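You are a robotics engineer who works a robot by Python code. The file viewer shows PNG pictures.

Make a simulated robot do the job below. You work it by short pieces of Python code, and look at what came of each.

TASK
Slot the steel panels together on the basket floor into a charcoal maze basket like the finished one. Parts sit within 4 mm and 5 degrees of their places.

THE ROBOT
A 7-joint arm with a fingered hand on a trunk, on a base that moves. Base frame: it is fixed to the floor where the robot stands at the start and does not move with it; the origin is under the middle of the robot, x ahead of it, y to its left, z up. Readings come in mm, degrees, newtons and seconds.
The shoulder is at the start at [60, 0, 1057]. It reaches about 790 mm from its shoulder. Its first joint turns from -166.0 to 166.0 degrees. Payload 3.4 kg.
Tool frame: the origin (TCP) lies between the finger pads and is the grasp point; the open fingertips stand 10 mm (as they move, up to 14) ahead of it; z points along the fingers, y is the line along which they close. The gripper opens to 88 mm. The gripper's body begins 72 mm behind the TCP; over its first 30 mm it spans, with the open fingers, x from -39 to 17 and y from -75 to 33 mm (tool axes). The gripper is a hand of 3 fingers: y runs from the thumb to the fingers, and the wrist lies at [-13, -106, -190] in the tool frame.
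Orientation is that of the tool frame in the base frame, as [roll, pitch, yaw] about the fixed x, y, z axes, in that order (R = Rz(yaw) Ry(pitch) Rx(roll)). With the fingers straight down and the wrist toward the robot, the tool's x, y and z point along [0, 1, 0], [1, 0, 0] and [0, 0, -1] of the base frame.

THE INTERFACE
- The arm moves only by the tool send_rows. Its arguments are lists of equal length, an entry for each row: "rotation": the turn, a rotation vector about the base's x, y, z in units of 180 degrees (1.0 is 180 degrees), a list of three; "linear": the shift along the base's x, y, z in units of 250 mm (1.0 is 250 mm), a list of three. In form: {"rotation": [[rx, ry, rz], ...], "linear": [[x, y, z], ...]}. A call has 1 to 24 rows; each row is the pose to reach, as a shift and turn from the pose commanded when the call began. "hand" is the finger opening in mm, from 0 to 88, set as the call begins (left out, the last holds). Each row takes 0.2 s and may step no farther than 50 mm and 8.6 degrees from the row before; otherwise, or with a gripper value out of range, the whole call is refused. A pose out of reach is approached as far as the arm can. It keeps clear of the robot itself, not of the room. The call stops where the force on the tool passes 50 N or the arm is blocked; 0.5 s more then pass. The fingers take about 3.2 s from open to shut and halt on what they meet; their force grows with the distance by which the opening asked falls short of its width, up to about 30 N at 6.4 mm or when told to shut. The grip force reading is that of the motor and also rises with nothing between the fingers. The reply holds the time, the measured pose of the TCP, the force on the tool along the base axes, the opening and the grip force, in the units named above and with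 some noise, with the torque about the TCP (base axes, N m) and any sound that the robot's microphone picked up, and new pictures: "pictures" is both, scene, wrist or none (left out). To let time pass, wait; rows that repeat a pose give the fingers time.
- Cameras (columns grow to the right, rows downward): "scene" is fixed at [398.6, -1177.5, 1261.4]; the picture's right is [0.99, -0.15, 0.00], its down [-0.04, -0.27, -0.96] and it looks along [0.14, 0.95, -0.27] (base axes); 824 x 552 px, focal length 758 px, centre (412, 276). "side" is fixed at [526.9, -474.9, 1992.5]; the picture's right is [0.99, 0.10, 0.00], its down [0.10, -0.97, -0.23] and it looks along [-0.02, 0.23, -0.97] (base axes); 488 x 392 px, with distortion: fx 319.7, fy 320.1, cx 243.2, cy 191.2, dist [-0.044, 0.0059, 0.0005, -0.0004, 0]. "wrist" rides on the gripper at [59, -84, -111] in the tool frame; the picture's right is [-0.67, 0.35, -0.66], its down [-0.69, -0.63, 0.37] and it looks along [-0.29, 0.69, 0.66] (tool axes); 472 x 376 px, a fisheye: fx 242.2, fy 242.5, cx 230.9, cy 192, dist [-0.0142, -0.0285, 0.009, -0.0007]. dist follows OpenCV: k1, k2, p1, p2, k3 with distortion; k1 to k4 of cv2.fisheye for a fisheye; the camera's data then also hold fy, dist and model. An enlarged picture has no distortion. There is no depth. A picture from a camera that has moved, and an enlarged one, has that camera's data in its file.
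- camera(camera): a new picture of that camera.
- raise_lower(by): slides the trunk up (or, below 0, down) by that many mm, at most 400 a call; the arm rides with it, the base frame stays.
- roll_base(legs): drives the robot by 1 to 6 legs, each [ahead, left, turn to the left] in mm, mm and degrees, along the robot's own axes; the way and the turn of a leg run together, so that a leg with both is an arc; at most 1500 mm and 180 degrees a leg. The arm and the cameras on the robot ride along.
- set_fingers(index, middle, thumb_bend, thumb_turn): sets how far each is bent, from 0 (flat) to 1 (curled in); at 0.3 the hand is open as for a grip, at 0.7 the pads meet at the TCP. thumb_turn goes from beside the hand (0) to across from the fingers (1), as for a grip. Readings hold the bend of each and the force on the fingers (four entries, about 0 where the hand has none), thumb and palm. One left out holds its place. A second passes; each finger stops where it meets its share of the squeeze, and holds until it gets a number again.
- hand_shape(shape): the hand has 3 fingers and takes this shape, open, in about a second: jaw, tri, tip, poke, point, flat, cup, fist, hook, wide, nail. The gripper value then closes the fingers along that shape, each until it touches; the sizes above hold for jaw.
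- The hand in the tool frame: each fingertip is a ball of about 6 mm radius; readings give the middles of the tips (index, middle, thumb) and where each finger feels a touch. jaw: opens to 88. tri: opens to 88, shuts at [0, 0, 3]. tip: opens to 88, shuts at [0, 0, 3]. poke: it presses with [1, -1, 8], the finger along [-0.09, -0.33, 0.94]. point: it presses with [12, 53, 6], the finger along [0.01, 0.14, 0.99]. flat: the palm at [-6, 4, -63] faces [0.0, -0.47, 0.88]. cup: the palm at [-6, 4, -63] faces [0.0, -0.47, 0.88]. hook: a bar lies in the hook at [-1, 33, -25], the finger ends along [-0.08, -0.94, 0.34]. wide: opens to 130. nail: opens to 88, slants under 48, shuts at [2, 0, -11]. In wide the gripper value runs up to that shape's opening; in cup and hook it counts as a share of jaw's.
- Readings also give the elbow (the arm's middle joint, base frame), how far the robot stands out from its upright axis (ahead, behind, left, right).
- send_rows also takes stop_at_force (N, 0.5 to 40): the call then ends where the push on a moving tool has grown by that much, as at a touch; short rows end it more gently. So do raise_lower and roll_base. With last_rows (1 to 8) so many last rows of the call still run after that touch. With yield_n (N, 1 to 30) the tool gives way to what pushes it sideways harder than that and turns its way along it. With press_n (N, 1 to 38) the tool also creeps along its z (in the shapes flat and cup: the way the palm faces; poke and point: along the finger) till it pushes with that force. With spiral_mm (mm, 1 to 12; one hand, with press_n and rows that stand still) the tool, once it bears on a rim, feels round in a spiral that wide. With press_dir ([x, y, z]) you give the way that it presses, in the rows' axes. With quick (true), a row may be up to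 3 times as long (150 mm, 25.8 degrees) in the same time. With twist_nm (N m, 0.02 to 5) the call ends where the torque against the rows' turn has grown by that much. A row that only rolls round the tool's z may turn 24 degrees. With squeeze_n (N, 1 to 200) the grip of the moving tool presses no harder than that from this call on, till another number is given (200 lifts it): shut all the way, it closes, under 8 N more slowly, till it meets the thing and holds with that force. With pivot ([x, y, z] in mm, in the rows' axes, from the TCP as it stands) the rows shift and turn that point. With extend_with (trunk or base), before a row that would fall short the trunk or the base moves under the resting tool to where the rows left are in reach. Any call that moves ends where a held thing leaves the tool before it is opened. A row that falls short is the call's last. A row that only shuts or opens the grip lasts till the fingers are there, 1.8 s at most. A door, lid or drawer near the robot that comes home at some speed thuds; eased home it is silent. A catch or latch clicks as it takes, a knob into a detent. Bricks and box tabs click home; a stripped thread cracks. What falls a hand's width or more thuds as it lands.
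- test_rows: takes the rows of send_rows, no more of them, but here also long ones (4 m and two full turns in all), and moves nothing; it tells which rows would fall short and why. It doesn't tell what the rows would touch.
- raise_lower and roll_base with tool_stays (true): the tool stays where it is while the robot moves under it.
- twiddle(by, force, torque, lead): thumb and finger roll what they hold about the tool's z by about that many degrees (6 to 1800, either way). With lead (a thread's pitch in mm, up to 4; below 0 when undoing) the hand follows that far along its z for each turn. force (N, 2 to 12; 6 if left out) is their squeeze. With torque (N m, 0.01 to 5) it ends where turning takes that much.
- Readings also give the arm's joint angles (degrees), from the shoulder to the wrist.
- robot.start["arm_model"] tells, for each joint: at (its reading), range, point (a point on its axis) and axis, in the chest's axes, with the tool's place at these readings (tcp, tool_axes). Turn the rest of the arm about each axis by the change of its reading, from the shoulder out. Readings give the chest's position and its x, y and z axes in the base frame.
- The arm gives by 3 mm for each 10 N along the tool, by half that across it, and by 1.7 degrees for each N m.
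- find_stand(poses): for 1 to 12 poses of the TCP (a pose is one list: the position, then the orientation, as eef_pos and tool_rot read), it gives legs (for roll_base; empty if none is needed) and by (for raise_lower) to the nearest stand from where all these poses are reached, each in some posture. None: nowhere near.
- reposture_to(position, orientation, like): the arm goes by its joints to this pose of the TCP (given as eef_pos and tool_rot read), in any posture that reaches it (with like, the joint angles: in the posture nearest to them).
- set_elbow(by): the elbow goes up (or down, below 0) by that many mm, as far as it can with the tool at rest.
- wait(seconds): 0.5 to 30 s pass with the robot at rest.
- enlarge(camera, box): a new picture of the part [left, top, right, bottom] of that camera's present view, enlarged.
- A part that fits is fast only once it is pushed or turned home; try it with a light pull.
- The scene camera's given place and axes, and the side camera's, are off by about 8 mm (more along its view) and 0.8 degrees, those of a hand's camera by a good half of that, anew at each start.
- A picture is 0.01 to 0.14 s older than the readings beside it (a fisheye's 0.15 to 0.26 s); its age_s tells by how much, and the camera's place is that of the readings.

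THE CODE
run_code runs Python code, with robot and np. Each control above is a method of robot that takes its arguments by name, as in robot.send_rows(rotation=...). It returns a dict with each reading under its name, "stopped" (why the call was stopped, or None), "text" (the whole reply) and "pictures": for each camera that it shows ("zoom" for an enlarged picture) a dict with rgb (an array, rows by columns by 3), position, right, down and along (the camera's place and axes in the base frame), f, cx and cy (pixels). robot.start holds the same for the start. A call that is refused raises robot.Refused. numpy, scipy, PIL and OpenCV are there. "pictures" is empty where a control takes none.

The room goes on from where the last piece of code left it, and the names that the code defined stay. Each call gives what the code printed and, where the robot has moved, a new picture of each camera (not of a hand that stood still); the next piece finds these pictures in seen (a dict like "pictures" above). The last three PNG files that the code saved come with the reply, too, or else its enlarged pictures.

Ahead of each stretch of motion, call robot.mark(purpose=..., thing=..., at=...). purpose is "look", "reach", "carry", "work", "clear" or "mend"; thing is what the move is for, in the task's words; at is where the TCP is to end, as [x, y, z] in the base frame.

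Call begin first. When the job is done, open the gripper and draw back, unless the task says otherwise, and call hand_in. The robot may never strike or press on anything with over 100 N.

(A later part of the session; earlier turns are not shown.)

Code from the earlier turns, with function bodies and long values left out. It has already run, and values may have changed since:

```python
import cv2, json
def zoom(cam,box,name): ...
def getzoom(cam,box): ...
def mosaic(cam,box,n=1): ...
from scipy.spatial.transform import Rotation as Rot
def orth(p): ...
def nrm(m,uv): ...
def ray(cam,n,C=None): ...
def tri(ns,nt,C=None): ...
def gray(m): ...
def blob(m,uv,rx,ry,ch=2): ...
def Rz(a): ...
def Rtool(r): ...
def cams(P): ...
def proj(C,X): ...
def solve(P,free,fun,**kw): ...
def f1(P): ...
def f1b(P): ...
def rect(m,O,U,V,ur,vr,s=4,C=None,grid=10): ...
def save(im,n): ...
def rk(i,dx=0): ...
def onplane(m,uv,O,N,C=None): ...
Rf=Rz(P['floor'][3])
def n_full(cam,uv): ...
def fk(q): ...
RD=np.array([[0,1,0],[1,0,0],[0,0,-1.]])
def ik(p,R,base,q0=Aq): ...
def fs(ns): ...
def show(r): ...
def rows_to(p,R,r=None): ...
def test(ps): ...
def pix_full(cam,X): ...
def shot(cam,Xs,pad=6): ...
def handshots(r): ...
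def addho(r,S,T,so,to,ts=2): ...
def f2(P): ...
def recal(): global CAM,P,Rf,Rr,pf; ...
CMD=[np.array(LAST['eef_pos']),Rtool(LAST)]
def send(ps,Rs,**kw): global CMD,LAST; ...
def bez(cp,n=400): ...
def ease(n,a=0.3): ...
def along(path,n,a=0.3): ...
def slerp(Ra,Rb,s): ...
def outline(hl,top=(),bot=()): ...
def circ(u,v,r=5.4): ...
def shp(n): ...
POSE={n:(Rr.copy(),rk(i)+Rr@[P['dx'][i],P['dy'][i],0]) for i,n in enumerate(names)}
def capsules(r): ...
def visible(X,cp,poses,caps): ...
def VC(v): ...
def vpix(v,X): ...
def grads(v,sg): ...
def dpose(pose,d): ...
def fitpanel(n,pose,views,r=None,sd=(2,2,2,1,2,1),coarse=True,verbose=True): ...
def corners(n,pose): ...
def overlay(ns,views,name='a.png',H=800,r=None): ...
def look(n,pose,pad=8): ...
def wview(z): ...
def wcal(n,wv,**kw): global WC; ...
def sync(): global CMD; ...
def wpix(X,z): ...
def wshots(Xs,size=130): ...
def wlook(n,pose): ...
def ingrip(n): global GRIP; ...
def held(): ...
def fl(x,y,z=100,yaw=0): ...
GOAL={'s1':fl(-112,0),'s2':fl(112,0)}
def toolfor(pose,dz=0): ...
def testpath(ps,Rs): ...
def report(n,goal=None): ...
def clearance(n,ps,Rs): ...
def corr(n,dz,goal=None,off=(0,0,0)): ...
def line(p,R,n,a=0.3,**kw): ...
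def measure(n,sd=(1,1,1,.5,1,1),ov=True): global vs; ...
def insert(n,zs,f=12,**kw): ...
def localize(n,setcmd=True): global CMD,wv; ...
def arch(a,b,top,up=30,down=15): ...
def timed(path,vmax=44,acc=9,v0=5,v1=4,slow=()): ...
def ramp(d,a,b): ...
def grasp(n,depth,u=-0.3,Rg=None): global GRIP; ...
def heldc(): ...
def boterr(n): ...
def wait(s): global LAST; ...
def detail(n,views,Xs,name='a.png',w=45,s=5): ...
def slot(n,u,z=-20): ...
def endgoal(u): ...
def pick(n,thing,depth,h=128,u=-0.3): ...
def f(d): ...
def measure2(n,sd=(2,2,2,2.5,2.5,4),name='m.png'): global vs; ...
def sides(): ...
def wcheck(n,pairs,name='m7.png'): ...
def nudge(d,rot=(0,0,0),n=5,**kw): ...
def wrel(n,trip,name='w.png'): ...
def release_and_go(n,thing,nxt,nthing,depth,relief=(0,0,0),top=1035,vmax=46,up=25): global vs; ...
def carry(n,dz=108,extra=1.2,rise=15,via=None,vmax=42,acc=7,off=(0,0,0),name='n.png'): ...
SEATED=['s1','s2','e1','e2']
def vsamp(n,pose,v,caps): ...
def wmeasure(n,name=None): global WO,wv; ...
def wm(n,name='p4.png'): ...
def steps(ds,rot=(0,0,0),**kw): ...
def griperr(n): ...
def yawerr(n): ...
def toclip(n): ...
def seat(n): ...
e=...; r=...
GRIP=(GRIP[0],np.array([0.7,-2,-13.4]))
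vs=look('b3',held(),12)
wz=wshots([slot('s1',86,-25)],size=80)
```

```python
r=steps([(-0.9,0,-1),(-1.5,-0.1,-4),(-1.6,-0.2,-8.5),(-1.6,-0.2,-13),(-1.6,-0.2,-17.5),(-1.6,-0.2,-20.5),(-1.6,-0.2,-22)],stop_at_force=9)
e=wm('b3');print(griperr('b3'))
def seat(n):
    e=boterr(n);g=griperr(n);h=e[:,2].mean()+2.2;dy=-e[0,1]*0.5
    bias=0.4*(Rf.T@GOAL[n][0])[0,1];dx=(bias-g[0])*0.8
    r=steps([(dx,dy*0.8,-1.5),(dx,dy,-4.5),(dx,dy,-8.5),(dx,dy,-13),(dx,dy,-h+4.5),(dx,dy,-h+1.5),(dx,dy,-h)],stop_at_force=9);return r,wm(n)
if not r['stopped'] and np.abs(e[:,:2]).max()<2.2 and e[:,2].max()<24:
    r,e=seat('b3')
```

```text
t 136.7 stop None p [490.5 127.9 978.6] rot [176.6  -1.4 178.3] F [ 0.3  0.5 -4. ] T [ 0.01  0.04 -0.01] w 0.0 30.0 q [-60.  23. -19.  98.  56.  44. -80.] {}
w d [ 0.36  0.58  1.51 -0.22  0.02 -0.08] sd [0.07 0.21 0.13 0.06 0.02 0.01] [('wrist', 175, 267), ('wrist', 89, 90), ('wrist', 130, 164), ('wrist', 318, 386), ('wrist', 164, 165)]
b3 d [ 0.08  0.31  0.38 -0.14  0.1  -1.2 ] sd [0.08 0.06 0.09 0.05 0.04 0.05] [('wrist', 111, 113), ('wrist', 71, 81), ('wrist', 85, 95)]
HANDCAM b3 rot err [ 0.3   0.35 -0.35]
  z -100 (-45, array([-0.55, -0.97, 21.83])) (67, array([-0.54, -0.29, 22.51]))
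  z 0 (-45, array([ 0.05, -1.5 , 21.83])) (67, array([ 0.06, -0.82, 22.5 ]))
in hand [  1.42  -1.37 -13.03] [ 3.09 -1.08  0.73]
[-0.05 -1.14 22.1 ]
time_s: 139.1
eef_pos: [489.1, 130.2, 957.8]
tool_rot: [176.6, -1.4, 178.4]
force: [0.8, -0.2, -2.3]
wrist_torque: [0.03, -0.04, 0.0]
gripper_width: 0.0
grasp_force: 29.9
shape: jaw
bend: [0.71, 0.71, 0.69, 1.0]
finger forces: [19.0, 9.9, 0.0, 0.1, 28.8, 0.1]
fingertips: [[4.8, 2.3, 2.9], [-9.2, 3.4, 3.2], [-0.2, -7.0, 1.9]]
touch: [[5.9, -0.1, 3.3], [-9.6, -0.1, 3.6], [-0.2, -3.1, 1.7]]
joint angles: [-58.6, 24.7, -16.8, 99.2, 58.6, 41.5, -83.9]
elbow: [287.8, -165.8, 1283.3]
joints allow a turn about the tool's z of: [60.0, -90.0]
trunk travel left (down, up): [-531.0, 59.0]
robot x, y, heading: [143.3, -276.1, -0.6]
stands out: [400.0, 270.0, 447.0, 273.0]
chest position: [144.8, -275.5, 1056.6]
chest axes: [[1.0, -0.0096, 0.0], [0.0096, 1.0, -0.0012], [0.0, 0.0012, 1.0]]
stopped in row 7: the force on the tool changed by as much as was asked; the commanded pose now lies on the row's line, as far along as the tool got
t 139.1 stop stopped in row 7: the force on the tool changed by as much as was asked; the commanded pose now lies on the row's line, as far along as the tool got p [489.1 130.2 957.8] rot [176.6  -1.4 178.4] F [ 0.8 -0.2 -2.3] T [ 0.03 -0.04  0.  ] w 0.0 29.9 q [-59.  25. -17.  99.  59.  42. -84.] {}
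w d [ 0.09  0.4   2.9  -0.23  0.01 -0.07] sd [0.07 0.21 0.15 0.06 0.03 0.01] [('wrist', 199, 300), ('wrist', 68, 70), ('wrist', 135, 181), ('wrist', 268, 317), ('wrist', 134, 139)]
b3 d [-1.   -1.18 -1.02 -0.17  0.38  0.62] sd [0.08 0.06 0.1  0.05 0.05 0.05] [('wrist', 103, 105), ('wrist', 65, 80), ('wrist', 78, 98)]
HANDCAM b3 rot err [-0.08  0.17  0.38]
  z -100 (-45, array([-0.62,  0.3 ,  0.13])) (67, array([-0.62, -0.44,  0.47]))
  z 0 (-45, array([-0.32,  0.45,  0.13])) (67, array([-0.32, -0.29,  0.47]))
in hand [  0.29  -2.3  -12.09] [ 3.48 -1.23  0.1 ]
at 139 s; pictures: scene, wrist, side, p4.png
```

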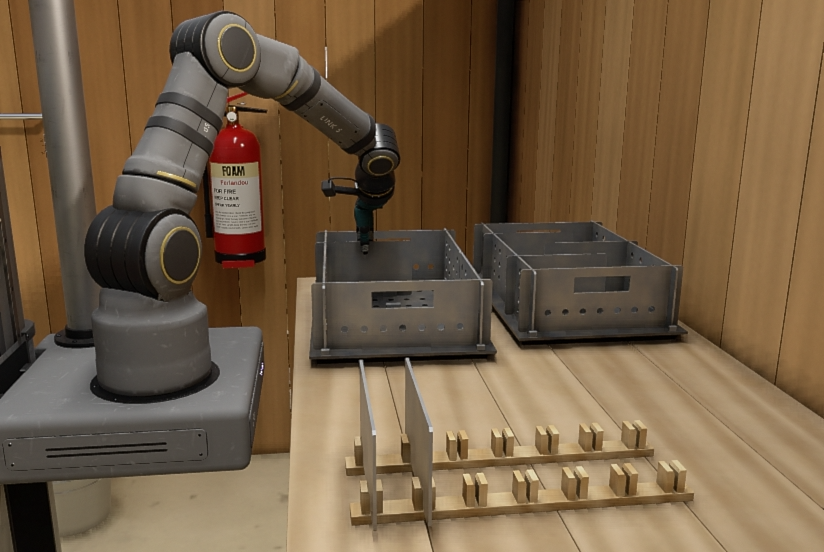

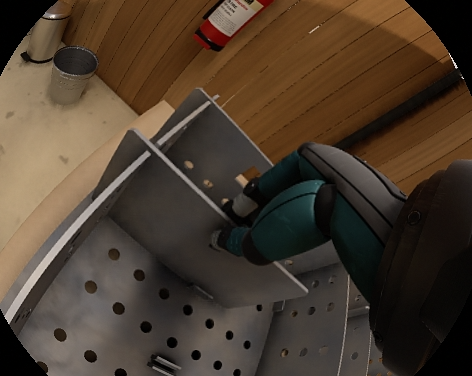

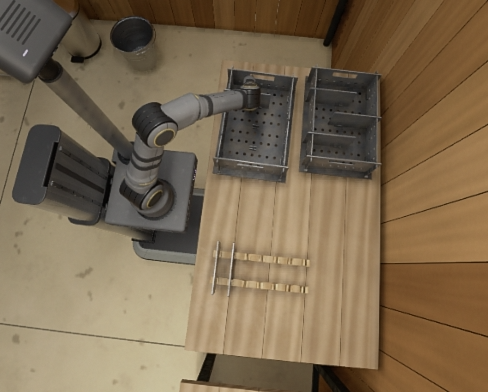

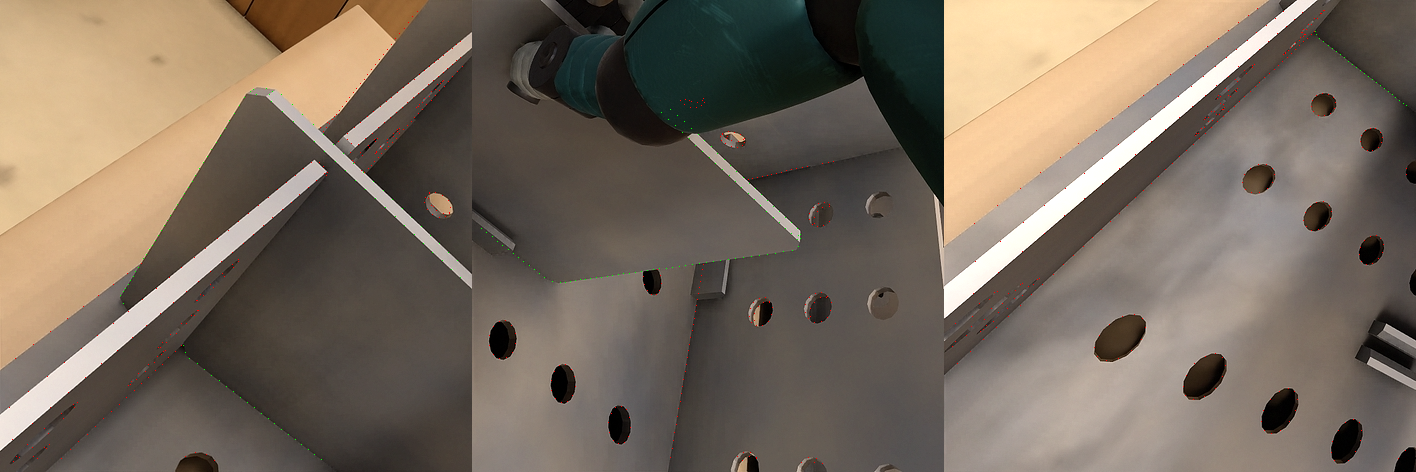

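```python
SEATED.append('b3')
if release_and_go('b3','first baffle steel panel','b2','second baffle steel panel',15,relief=(0,0,-0.4),vmax=46,up=32):
    t=test([([495,-488,945],0),([495,-488,1075],0),([483,-45,1075],88),([483,-45,950],88)]);print(t)
    vs=look('b3',POSE['b3']);fitpanel('b3',GOAL['b3'],vs,sd=(.5,.5,.5,.2,.3,.3),coarse=False)
    if t.startswith('every') and pick('b2','second baffle steel panel',15,u=-1.4):
        if carry('b2',extra=1.3,vmax=32,acc=5,off=(-6,1.5,0),name='a.png'):
            e=wm('b2')
```

```text
t 140.4 stop None p [488.9 129.9 956.9] rot [176.7  -1.3 178.3] F [-0.5 -0.1 -0.1] T [-0.01  0.01  0.02] w 21.9 0.1 q [-58.  25. -17.  99.  59.  41. -84.] {}
b3 d [-1.37  0.18  2.45  0.02 -0.03 -0.37] sd [0.08 0.06 0.1  0.05 0.04 0.05] [('wrist', 78, 106), ('wrist', 67, 92), ('wrist', 82, 98), ('wrist', 109, 114)]
true tool [487.82 131.42 954.24] [176.54  -1.37 178.6 ] minus cmd [-1.28  1.22 -3.16] [ 0.06 -0.04  0.19] minus reading [-1.08  1.52 -2.66]
18
every row is in reach max step 45.8
t 145.3 stop None p [ 493.5 -487.3  990.8] rot [-179.8    0.4   89.5] F [-0.1 -0.4  0.6] T [ 0.01 -0.02 -0.03] w 22.2 0.1 q [-26. -19. -69. 129.  14.  32. -56.] {}
b2 d [-1.87  0.76  2.45  0.15  0.06 -0.04] sd [0.06 0.05 0.11 0.05 0.03 0.03] [('wrist', 122, 127), ('wrist', 135, 139), ('wrist', 209, 225), ('wrist', 199, 205)]
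true tool [ 495.76 -486.86  987.63] [-180.      0.57   89.49] minus cmd [ 1.9  -1.19  1.04] [-0.57  0.01 -0.37] minus reading [ 2.26  0.44 -3.17]
[ 494.86 -487.67  960.59]
every row is in reach
fingertips at the last pose, as now bent (base frame): [[480.0, -28.0, 945.0], [494.0, -27.0, 946.0], [484.0, -64.0, 945.0]]
b3 d [-0.21  0.61  0.36  0.14  0.13  0.09] sd [0.17 0.11 0.28 0.17 0.08 0.11] [('scene', 15, 25), ('side', 253, 280)]
t 146.9 stop None p [ 494.4 -489.8  948.1] rot [180.   -0.3  90. ] F [0.1 0.  0.6] T [ 0.02  0.   -0.03] w 22.2 0.0 q [-44. -20. -88. 131.  18.  26. -64.] {}
t 148.3 stop None p [ 494.6 -489.6  948.3] rot [180.   -0.3  90. ] F [ 0.  -0.4  0.1] T [-0.01 -0.04  0.03] w 0.0 30.5 q [-44. -20. -88. 131.  18.  25. -64.] {}
[[4.6, 3.1, 4.3], [-10.4, 4.9, 1.2], [-0.6, -5.0, 2.2]] [17.4, 7.5, 0.1, 0.0, 24.5, 0.0] [[4.1, 1.1, 4.0], [-10.1, 1.5, 2.0], [-1.8, -1.7, 1.8]]
in hand [  1.99   0.26 -12.28] [ 0.02 -0.26  0.15]
t 150.3 stop None p [ 495.9 -488.7 1076.4] rot [180.   -0.3  90. ] F [ 0.3 -0.1 -3.9] T [-0.01 -0.03  0.02] w 0.0 30.2 q [-16. -22. -54. 117.   9.  48. -46.] {}
[[5.6, 4.6, 4.2], [-11.3, 4.1, 2.8], [0.0, -5.3, 1.9]] [19.5, 9.6, 0.0, 0.0, 28.8, 0.0]
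b2 d [-0.49 -0.81  0.15 -0.49  3.58  0.65] sd [0.03 0.18 0.08 0.05 0.02 0.01] [('scene', 256, 271), ('side', 196, 251)]
in hand [  1.36   1.01 -12.39] [ 3.61 -0.75 -0.48]
b2 rot err [ -3.21   2.41 -87.36]
  z -100 (-45, array([ -18.89, -487.72,  119.88])) (67, array([  87.98, -375.84,  119.03]))
  z 0 (-45, array([ -12.63, -486.67,  119.68])) (67, array([  94.24, -374.8 ,  118.83]))
20
every row is in reach max step 31.0
clear [51. 50. 49. 48. 49. 51. 59. 71. 89. 65. 43. 27. 23. 21. 19. 16. 14. 12. 10.  8.]
t 155.4 stop None p [ 476.9  -44.6 1064.6] rot [175.   -1.  177.2] F [ 0.1  0.1 -3.7] T [0.   0.01 0.  ] w 0.0 30.0 q [-64. -10. -39. 118.  38.  56. -81.] {}
[[4.5, 3.0, 4.7], [-11.3, 4.1, 2.8], [-0.5, -5.6, 1.8]]
b2 d [-1.51  0.51 -1.15 -0.59  1.19  1.26] sd [0.11 0.04 0.05 0.04 0.17 0.08] [('scene', 256, 340), ('side', 102, 109)]
b2 d [-0.  0.  0.  0.  0. -0.] sd [0.11 0.04 0.05 0.04 0.17 0.08] [('scene', 256, 340), ('side', 102, 109)]
in hand [  2.06  -0.16 -11.3 ] [ 4.8  -1.3  -1.76]
b2 rot err [ 0.21 -0.38  1.01]
  z -100 (-45, array([ -7.3 ,   0.08, 106.72])) (67, array([ -7.28,  -1.9 , 105.97]))
  z 0 (-45, array([ -7.96,  -0.29, 106.71])) (67, array([ -7.94,  -2.27, 105.97]))
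w d [-1.45 -1.46  1.55  0.04 -0.04 -0.03] sd [0.1  0.07 0.11 0.02 0.02 0.01] [('wrist', 239, 364), ('wrist', 162, 181), ('wrist', 175, 235), ('wrist', 668, 959), ('wrist', 623, 753)]
b2 d [ 0.84 -1.21 -0.07  0.44 -0.31  0.05] sd [0.08 0.06 0.09 0.05 0.04 0.05] [('wrist', 146, 168), ('wrist', 78, 79), ('wrist', 81, 95)]
HANDCAM b2 rot err [0.51 0.06 1.06]
  z -100 (-45, array([ -6.72,   1.4 , 106.31])) (67, array([ -6.7 ,  -0.68, 106.42]))
  z 0 (-45, array([ -6.61,   0.5 , 106.31])) (67, array([ -6.59,  -1.58, 106.42]))
in hand [  0.72   0.6  -11.19] [ 4.5  -0.86 -1.79]
at 155 s; pictures: scene, wrist, side, a.png, p4.png
```

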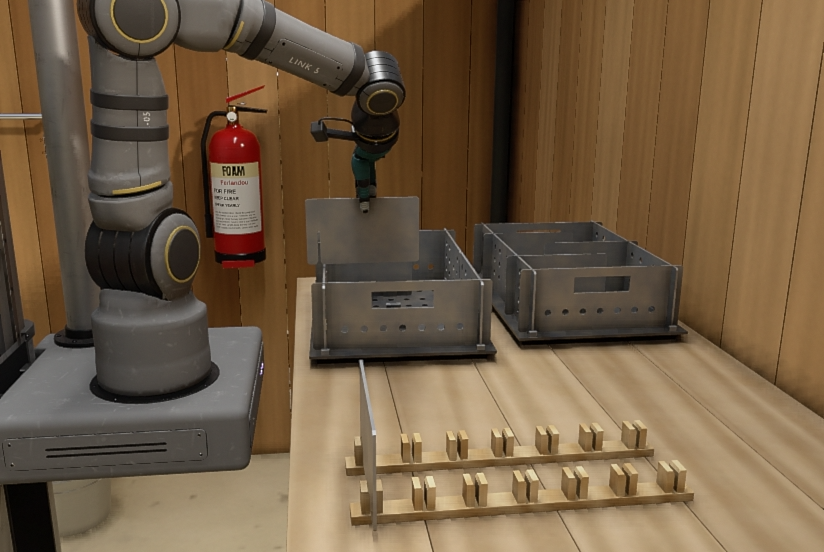

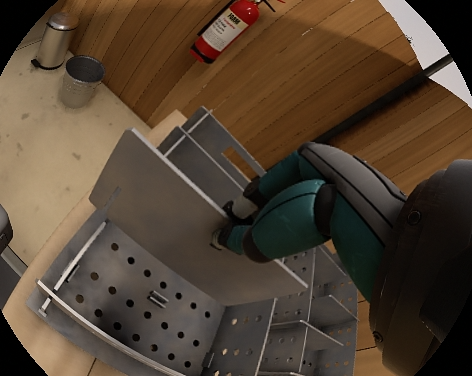

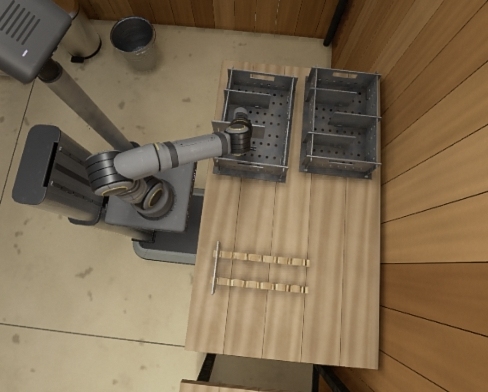

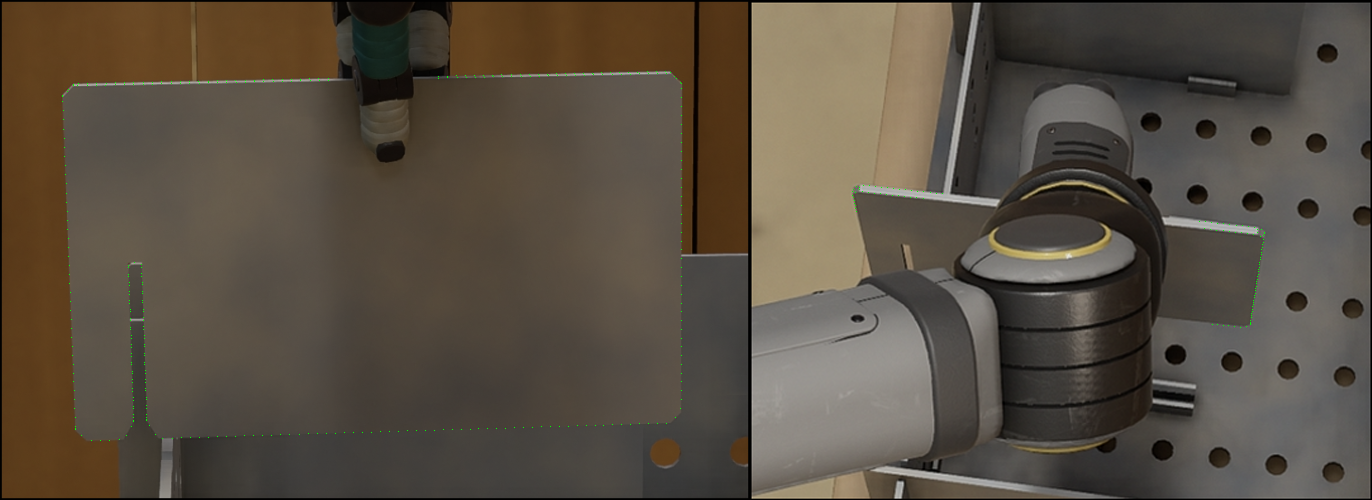

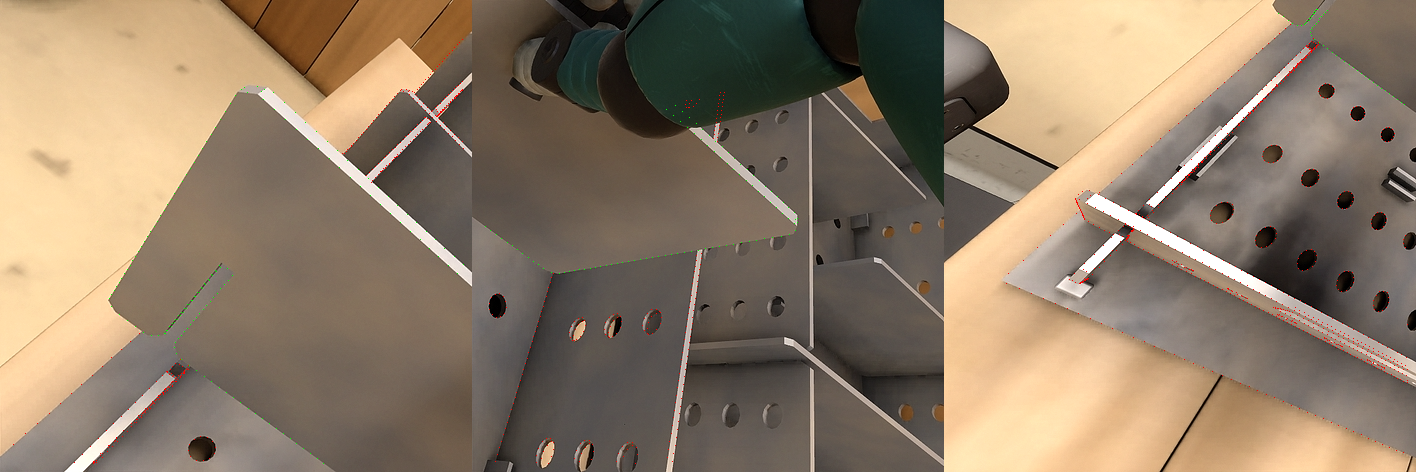

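```python
r=steps([(0.2,0.4,-1),(0.4,0.8,-3.5),(0.6,0.9,-7),(0.8,0.9,-11),(1,0.9,-15),(1.1,0.8,-18),(1.1,0.8,-19.5)],rot=(0,0,-0.7),stop_at_force=3.5)
e=wm('b2')
if not r['stopped'] and e[1,2]<91 and abs(e[1,1])<1.2:
    r=nudge((-e[1,0]-0.6,-griperr('b2')[1]*0.7,53-e[1,2]),n=9,stop_at_force=3.5)
    e=wm('b2');print(griperr('b2'))
```

```text
t 157.2 stop None p [ 479.3  -45.  1043.9] rot [175.1  -0.9 176.8] F [-1.6  0.6 -4.4] T [ 0.04  0.03 -0.02] w 0.0 29.9 q [-64.  -8. -40. 120.  41.  54. -85.] {}
w d [-1.68 -3.07  0.87  0.05 -0.09  0.03] sd [0.1  0.06 0.11 0.02 0.02 0.01] [('wrist', 222, 348), ('wrist', 166, 175), ('wrist', 204, 251), ('wrist', 619, 889), ('wrist', 589, 700)]
b2 d [ 0.78  2.31  2.96  2.44 -0.67  1.17] sd [0.08 0.06 0.1  0.05 0.04 0.05] [('wrist', 185, 185), ('wrist', 78, 81), ('wrist', 82, 89)]
HANDCAM b2 rot err [1.06 2.4  1.85]
  z -100 (-45, array([-9.95,  3.16, 86.83])) (67, array([-9.8 , -0.5 , 91.48]))
  z 0 (-45, array([-5.74,  1.37, 86.72])) (67, array([-5.58, -2.29, 91.38]))
in hand [  2.24   1.34 -14.06] [ 3.88  1.63 -2.87]
at 157 s; pictures: scene, wrist, side, p4.png
```

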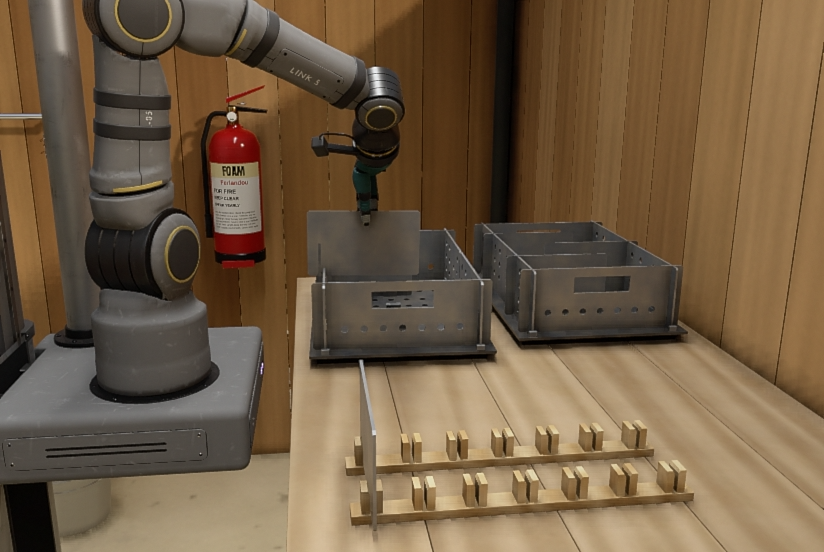

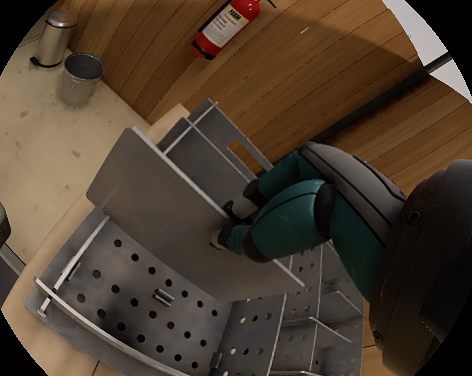

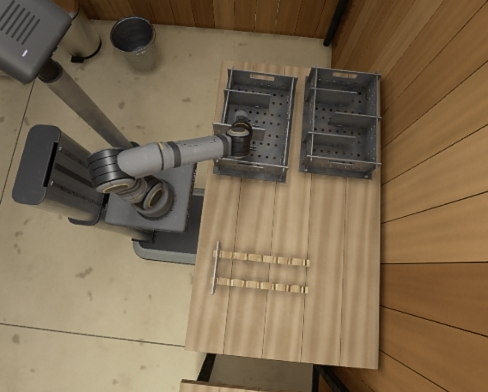

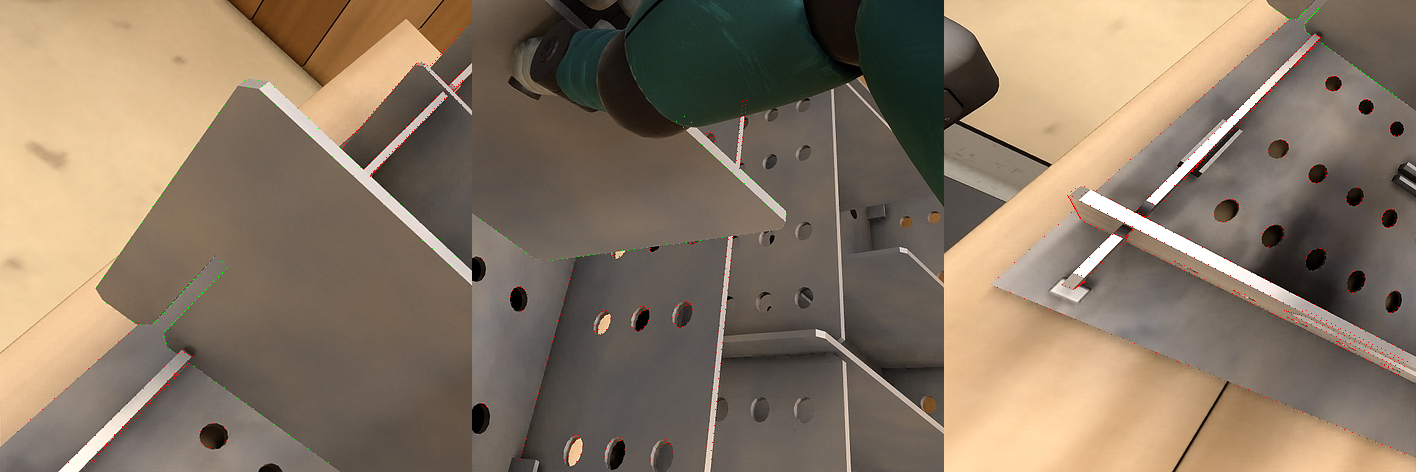

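```python
print(griperr('b2'))
r=nudge((5.4,-0.2,-34.5),(-0.3,-2.2,-0.8),n=9,stop_at_force=4)
e=wm('b2');print(griperr('b2'))
```

```text
[-6.39  0.2  88.61]
t 159.5 stop None p [ 482.9  -43.9 1010.2] rot [175.3   1.  176.1] F [-1.   1.4 -3.3] T [ 0.   -0.02 -0.04] w 0.0 30.3 q [-64.  -5. -41. 124.  47.  48. -93.] {}
w d [-1.78 -0.7   0.02 -0.01 -0.07 -0.11] sd [0.08 0.05 0.11 0.01 0.02 0.01] [('wrist', 237, 361), ('wrist', 135, 160), ('wrist', 236, 343), ('wrist', 560, 788), ('wrist', 503, 616)]
b2 d [-1.64 -2.04 -0.37 -0.58  0.42 -0.75] sd [0.09 0.05 0.1  0.05 0.04 0.05] [('wrist', 126, 142), ('wrist', 74, 78), ('wrist', 80, 95)]
HANDCAM b2 rot err [ 0.39 -0.08  0.41]
  z -100 (-45, array([-0.58,  0.76, 54.47])) (67, array([-0.58, -0.04, 54.32]))
  z 0 (-45, array([-0.72,  0.09, 54.47])) (67, array([-0.71, -0.71, 54.31]))
in hand [  0.34  -0.08 -13.73] [ 4.29  1.02 -2.15]
[-0.69 -0.12 54.41]
at 160 s; pictures: scene, wrist, side, p4.png
```

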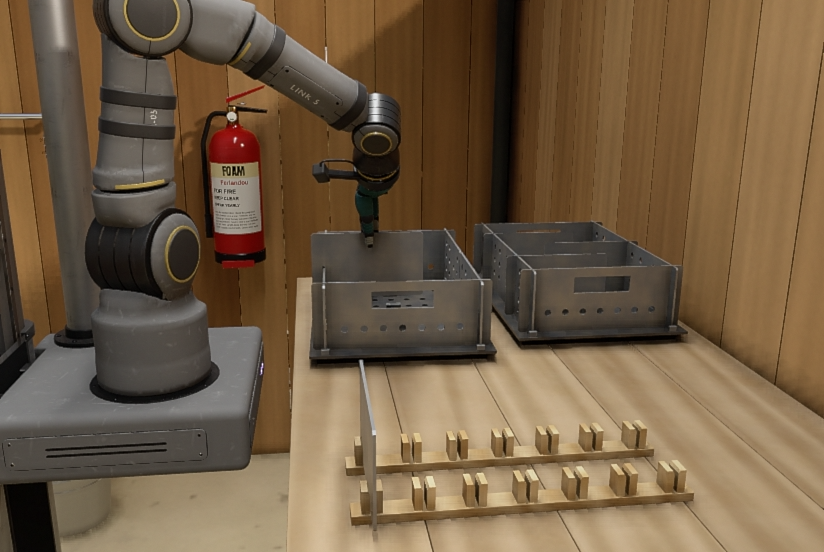

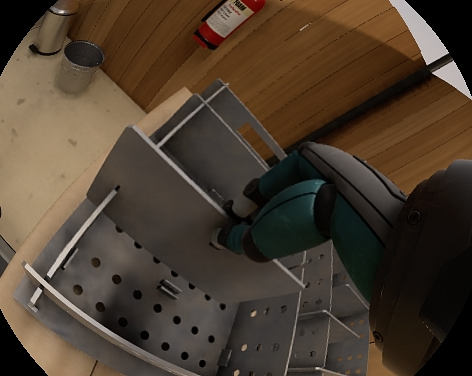

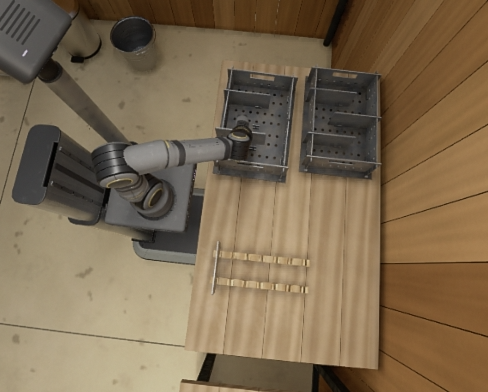

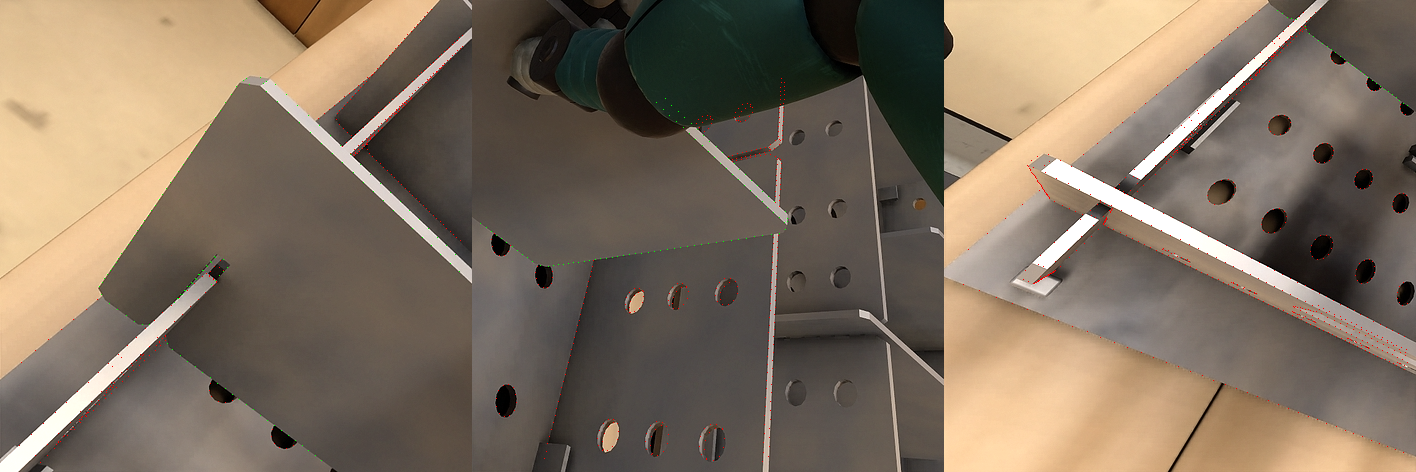

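```python
r=steps([(0.1,0,-z) for z in (1.5,4.5,8,12,16.5,21,25.5,30,33,34)],stop_at_force=9)
e=wm('b2');print(griperr('b2'))
if not r['stopped'] and np.abs(e[:,:2]).max()<2.2 and e[:,2].max()<24:
    r,e=seat('b2')
```

```text
t 161.9 stop None p [484.9 -44.  975.9] rot [175.3   1.5 175.9] F [ 0.3  1.  -2.9] T [ 0.01  0.02 -0.05] w 0.0 30.0 q [ -64.   -0.  -41.  128.   55.   46. -102.] {}
w d [-2.73 -0.19 -0.37 -0.05 -0.63 -0.06] sd [0.06 0.04 0.1  0.01 0.02 0.01] [('wrist', 244, 396), ('wrist', 96, 106), ('wrist', 142, 238), ('wrist', 467, 631), ('wrist', 374, 436)]
b2 d [-0.34  1.24 -0.06  1.04  0.51 -0.35] sd [0.1  0.06 0.11 0.05 0.05 0.05] [('wrist', 113, 113), ('wrist', 71, 79), ('wrist', 82, 93)]
HANDCAM b2 rot err [-0.15  0.46 -0.14]
  z -100 (-45, array([-0.51, -0.78, 19.67])) (67, array([-0.5 , -0.51, 20.56]))
  z 0 (-45, array([ 0.29, -0.53, 19.66])) (67, array([ 0.29, -0.25, 20.56]))
in hand [  1.21  -0.28 -13.69] [ 4.83  2.03 -1.76]
[ 0.16 -0.46 20.02]
time_s: 164.2
eef_pos: [484.6, -45.1, 957.6]
tool_rot: [175.3, 1.5, 175.9]
force: [2.3, 1.0, -1.2]
wrist_torque: [0.06, -0.01, -0.07]
gripper_width: 0.0
grasp_force: 30.0
shape: jaw
bend: [0.7, 0.71, 0.71, 1.0]
finger forces: [22.2, 8.1, 0.0, 0.1, 29.2, 0.0]
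fingertips: [[4.5, 3.0, 4.7], [-9.2, 4.2, 3.3], [0.1, -5.5, 1.2]]
touch: [[4.8, 0.1, 3.1], [-9.0, 1.1, 3.0], [0.1, -1.9, 1.9]]
joint angles: [-62.8, 2.8, -41.1, 128.9, 60.4, 45.2, -108.3]
elbow: [241.7, -255.0, 1313.6]
joints allow a turn about the tool's z of: [30.0, -170.0]
trunk travel left (down, up): [-531.0, 59.0]
robot x, y, heading: [143.3, -276.1, -0.7]
stands out: [388.0, 270.0, 274.0, 273.0]
chest position: [144.1, -276.9, 1057.0]
chest axes: [[1.0, -0.0096, 0.0002], [0.0096, 1.0, -0.0009], [-0.0002, 0.0009, 1.0]]
stopped in row 7: the force on the tool changed by as much as was asked; the commanded pose now lies on the row's line, as far along as the tool got
t 164.2 stop stopped in row 7: the force on the tool changed by as much as was asked; the commanded pose now lies on the row's line, as far along as the tool got p [484.6 -45.1 957.6] rot [175.3   1.5 175.9] F [ 2.3  1.  -1.2] T [ 0.06 -0.01 -0.07] w 0.0 30.0 q [ -63.    3.  -41.  129.   60.   45. -108.] {}
w d [-0.52 -1.06  1.63 -0.06 -0.13 -0.01] sd [0.05 0.03 0.09 0.01 0.02 0.01] [('wrist', 250, 371), ('wrist', 68, 83), ('wrist', 147, 227), ('wrist', 388, 538), ('wrist', 315, 379)]
b2 d [ 1.1   0.11 -1.4  -0.18 -0.01  0.06] sd [0.1  0.05 0.11 0.05 0.05 0.05] [('wrist', 106, 109), ('wrist', 60, 79), ('wrist', 78, 92)]
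HANDCAM b2 rot err [-0.13  0.28 -0.08]
  z -100 (-45, array([-0.63, -0.72,  0.11])) (67, array([-0.63, -0.57,  0.65]))
  z 0 (-45, array([-0.15, -0.49,  0.11])) (67, array([-0.15, -0.34,  0.65]))
in hand [  1.46   0.69 -12.21] [ 4.81  1.85 -1.83]
at 164 s; pictures: scene, wrist, side, p4.png
```

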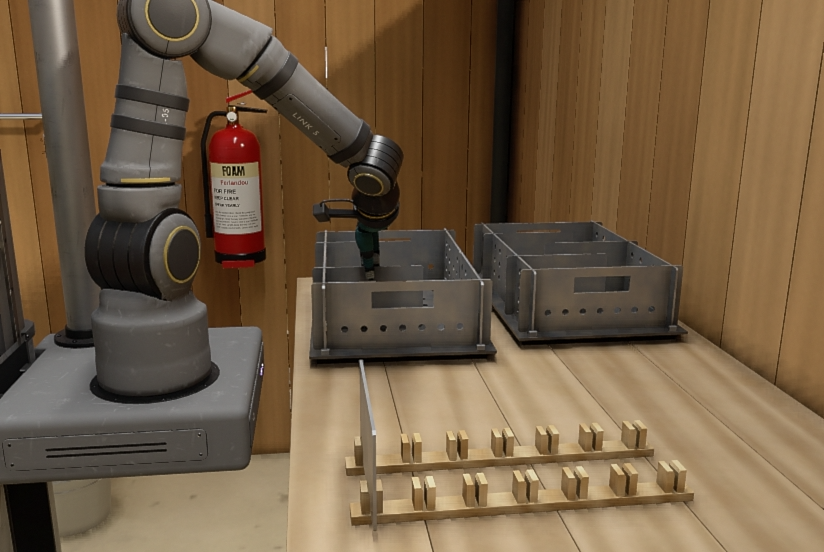

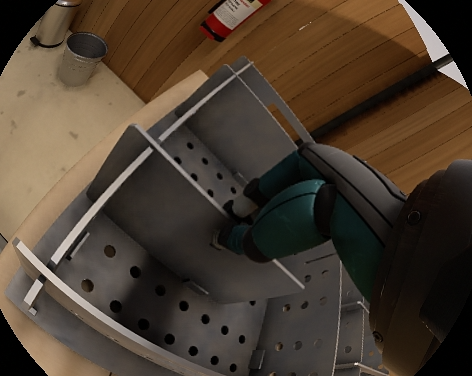

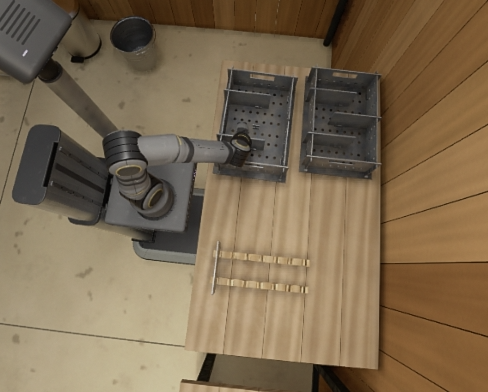

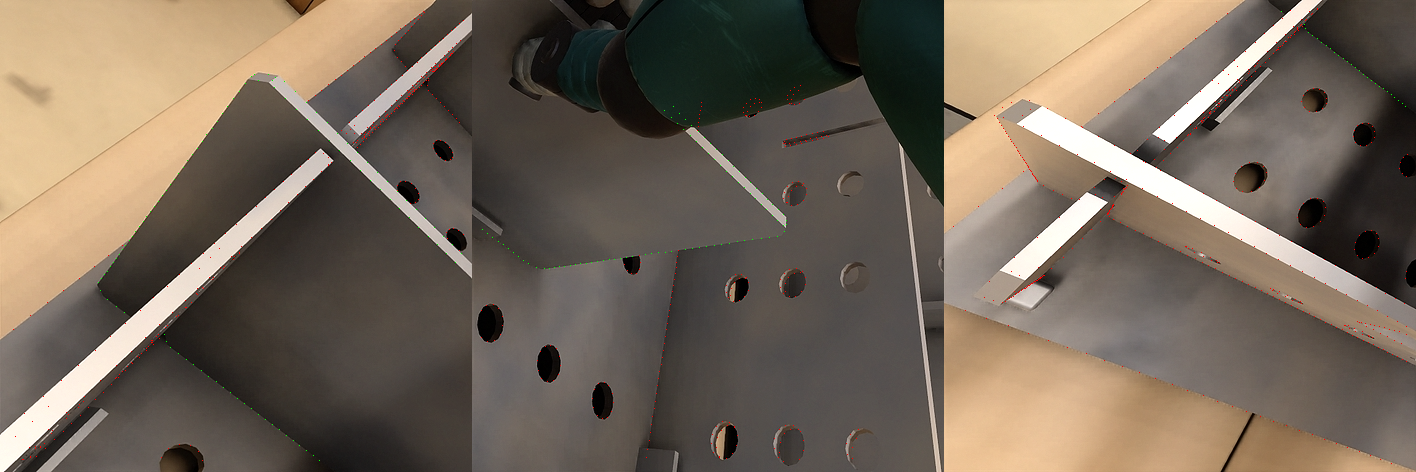

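```python
SEATED.append('b2')
ok=release_and_go('b2','second baffle steel panel','b1','third baffle steel panel',15,relief=(0.3,0,-0.3),vmax=40,up=32)
vs=look('b2',POSE['b2']);POSE['b2']=fitpanel('b2',GOAL['b2'],vs,sd=(.5,.5,.5,.2,.3,.3));report('b2');overlay(['b2'],vs,H=400)
def testR(ps):
    a=[rows_to(p,R) for p,R in ps]
    return robot.test_rows(rotation=[x[0] for x in a],linear=[x[1] for x in a])['text'].split('\n')[0]
pm,Rm=toolfor(GOAL['b1'],112);print(pm)
for dy in (120,170,220,270):
    o=np.array([0,dy,0])
    print(dy,testR([([445,-488,945],RD),([445,-488,1078],RD),(pm-o+[6,0,0],Rm),(pm-o-[0,0,115],Rm)]), ik(pm,Rm,[143,-276+dy,0,0],np.array([-60,40,-50,70,0,90,100.]))[0].round())
```

```text
t 165.7 stop None p [484.1 -45.2 956.6] rot [175.5   1.5 176.1] F [-0.6 -0.4 -1.3] T [-0.03 -0.05  0.  ] w 24.1 0.1 q [ -63.    3.  -41.  129.   60.   45. -108.] {}
b2 d [-1.18  0.06  1.8  -0.17  0.02 -0.04] sd [0.09 0.05 0.1  0.05 0.05 0.05] [('wrist', 70, 101), ('wrist', 62, 88), ('wrist', 78, 96), ('wrist', 108, 113)]
true tool [483.34 -42.86 954.27] [175.36   1.43 176.07] minus cmd [-1.56  2.26 -3.03] [-0.05  0.07  0.17] minus reading [-0.76  2.34 -2.33]
16
every row is in reach max step 38.3
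t 170.2 stop None p [ 444.7 -488.8  989.2] rot [179.9   0.1  89.5] F [ 0.   0.1 -0.2] T [-0.02  0.03 -0.02] w 24.2 0.0 q [  0. -20. -52. 135.  22.  37. -69.] {}
b1 d [-2.7   1.19  2.8   0.09  0.13 -0.02] sd [0.06 0.06 0.11 0.05 0.03 0.04] [('wrist', 120, 126), ('wrist', 128, 135), ('wrist', 203, 224), ('wrist', 189, 206)]
true tool [ 447.14 -488.53  986.67] [179.75   0.22  89.5 ] minus cmd [ 3.27 -3.21  0.15] [-0.23 -0.25 -0.36] minus reading [ 2.44  0.27 -2.53]
[ 444.87 -487.31  960.53]
b2 d [-0.36  0.63  0.08  0.06  0.05 -0.11] sd [0.07 0.06 0.11 0.09 0.07 0.07] [('scene', 67, 70), ('side', 274, 279)]
b2 rot err [-0.05  0.06 -0.11]
  z -100 (-45, array([-0.71, -0.51,  0.04])) (67, array([-0.71, -0.31,  0.15]))
  z 0 (-45, array([-0.61, -0.43,  0.04])) (67, array([-0.61, -0.22,  0.15]))
[ 574.21   37.14 1069.29]
120 every row is in reach [-73.  47. -62.  63.   2. 108. 108.]
170 every row is in reach [-78.  44. -71.  75.   1. 100. 102.]
220 every row is in reach [-81.  42. -77.  84.  -0.  94.  97.]
270 every row is in reach [-78.  30. -71.  91. -12.  88. 101.]
at 170 s; pictures: scene, wrist, side, a.png
```

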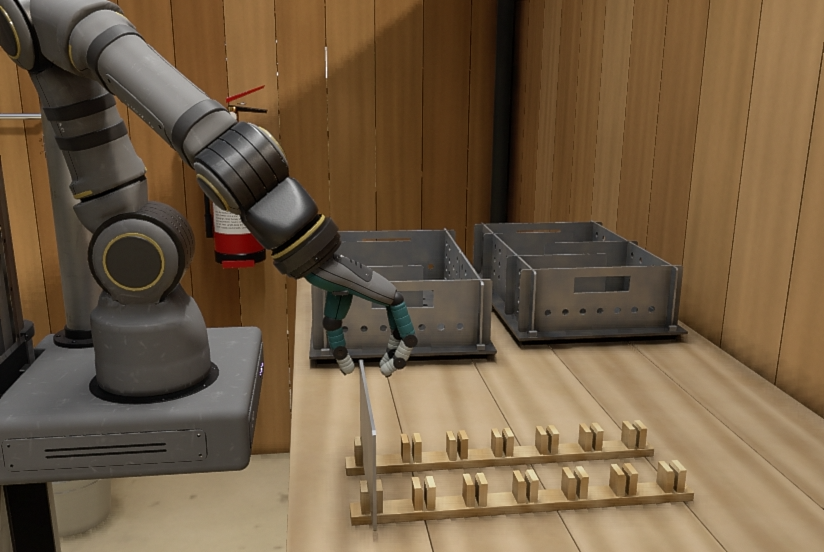

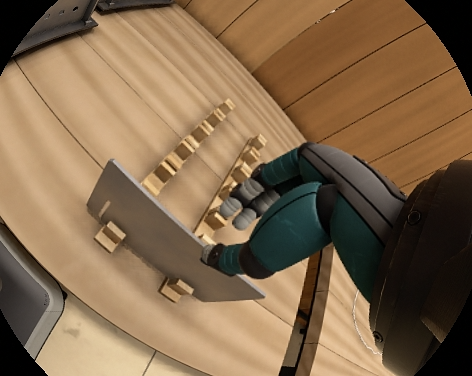

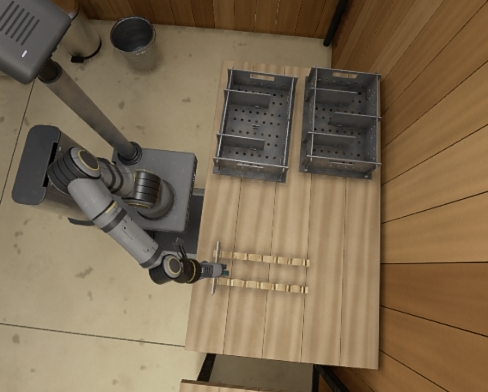

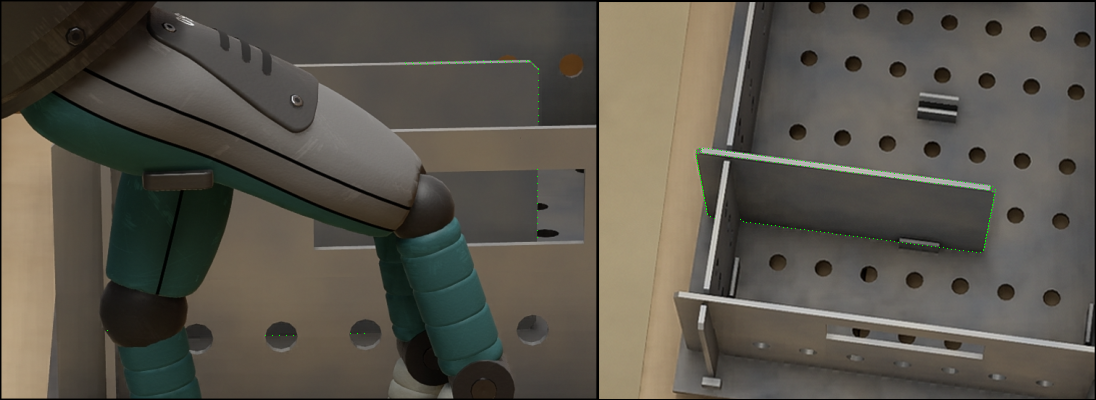

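```python
z=robot.start['pictures']['wrist'];K=np.array([[z['f'],0,z['cx']],[0,z['fy'],z['cy']],[0,0,1]])
nn=cv2.fisheye.undistortPoints(np.array([[[27.,170]]]),K,z['dist'])[0,0];d=orth(z).T@[*nn,1];leg=z['position']-d*z['position'][2]/d[2];print('leg foot',leg)
if pick('b1','third baffle steel panel',15,u=-1.4) and leg[1]>200:
    r=robot.roll_base(legs=[[-2,170,0]]);LAST=r;show(r);print(r['robot x, y, heading']);sync()
    measure2('b1',sd=(2.5,2.5,2,1,1.5,1.5),name='a.png')
```

```text
leg foot [428.87 265.14   0.  ]
t 171.5 stop None p [ 443.1 -487.7  947.2] rot [-179.7   -0.4   90.1] F [0.1 0.6 0.1] T [0.01 0.01 0.02] w 24.2 0.0 q [-11. -15. -66. 138.  32.  32. -82.] {}
t 173.1 stop None p [ 443.2 -487.5  947.2] rot [-179.7   -0.3   90.1] F [ 0.  -0.1 -0.2] T [ 0.02 -0.06 -0.02] w 0.0 30.4 q [-11. -15. -66. 138.  32.  32. -82.] {}
[[4.1, 2.8, 3.8], [-8.0, 4.2, 1.5], [0.0, -5.9, 2.2]] [17.2, 6.4, 0.0, 0.0, 23.1, 0.0] [[3.8, -0.6, 4.3], [-8.2, 0.2, 1.9], [0.6, -3.0, 2.0]]
in hand [  0.25   1.6  -13.34] [-0.29 -0.25  0.26]
t 175.1 stop None p [ 442.  -486.5 1076.9] rot [-179.7   -0.4   90.1] F [ 0.2  0.2 -3.8] T [0.01 0.   0.04] w 0.0 29.8 q [  8. -26. -40. 123.  14.  53. -55.] {}
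[[5.3, 3.2, 4.1], [-9.9, 4.6, 2.1], [0.0, -5.9, 2.2]] [18.7, 8.6, 0.0, 0.0, 27.2, 0.0]
b1 d [-2.57 -0.12 -1.95 -0.23  3.36  0.18] sd [0.02 0.14 0.12 0.09 0.02 0.02] [('scene', 220, 267), ('side', 201, 251)]
in hand [  0.21   0.21 -11.35] [ 3.07 -0.47  0.09]
b1 rot err [ 2.55  2.76 92.11]
  z -100 (-45, array([ -73.53, -573.63,  119.01])) (67, array([-189.72, -461.7 ,  118.87]))
  z 0 (-45, array([ -67.66, -573.28,  118.84])) (67, array([-183.85, -461.36,  118.7 ]))
t 176.8 stop None p [ 442.1 -315.9 1076.3] rot [-179.7   -0.4   90.3] F [ 0.  -0.5 -3.9] T [-0.01  0.03  0.01] w 0.0 30.1 q [  8. -26. -40. 124.  14.  52. -55.] {}
[142.0, -103.9, 0.0]
b1 d [0.1  0.59 0.54 0.42 0.18 0.11] sd [0.03 0.16 0.18 0.14 0.03 0.02] [('scene', 227, 268), ('side', 216, 288)]
b1 d [0. 0. 0. 0. 0. 0.] sd [0.03 0.16 0.17 0.14 0.03 0.02] [('scene', 227, 268), ('side', 217, 288)]
in hand [  0.66   0.4  -11.87] [ 3.25 -0.04 -0.01]
b1 rot err [ 3.03  2.59 92.41]
  z -100 (-45, array([ -79.68, -401.97,  118.62])) (67, array([-196.43, -290.07,  119.32]))
  z 0 (-45, array([ -73.47, -402.33,  118.43])) (67, array([-190.22, -290.44,  119.13]))
at 177 s; pictures: scene, wrist, side, a.png
```

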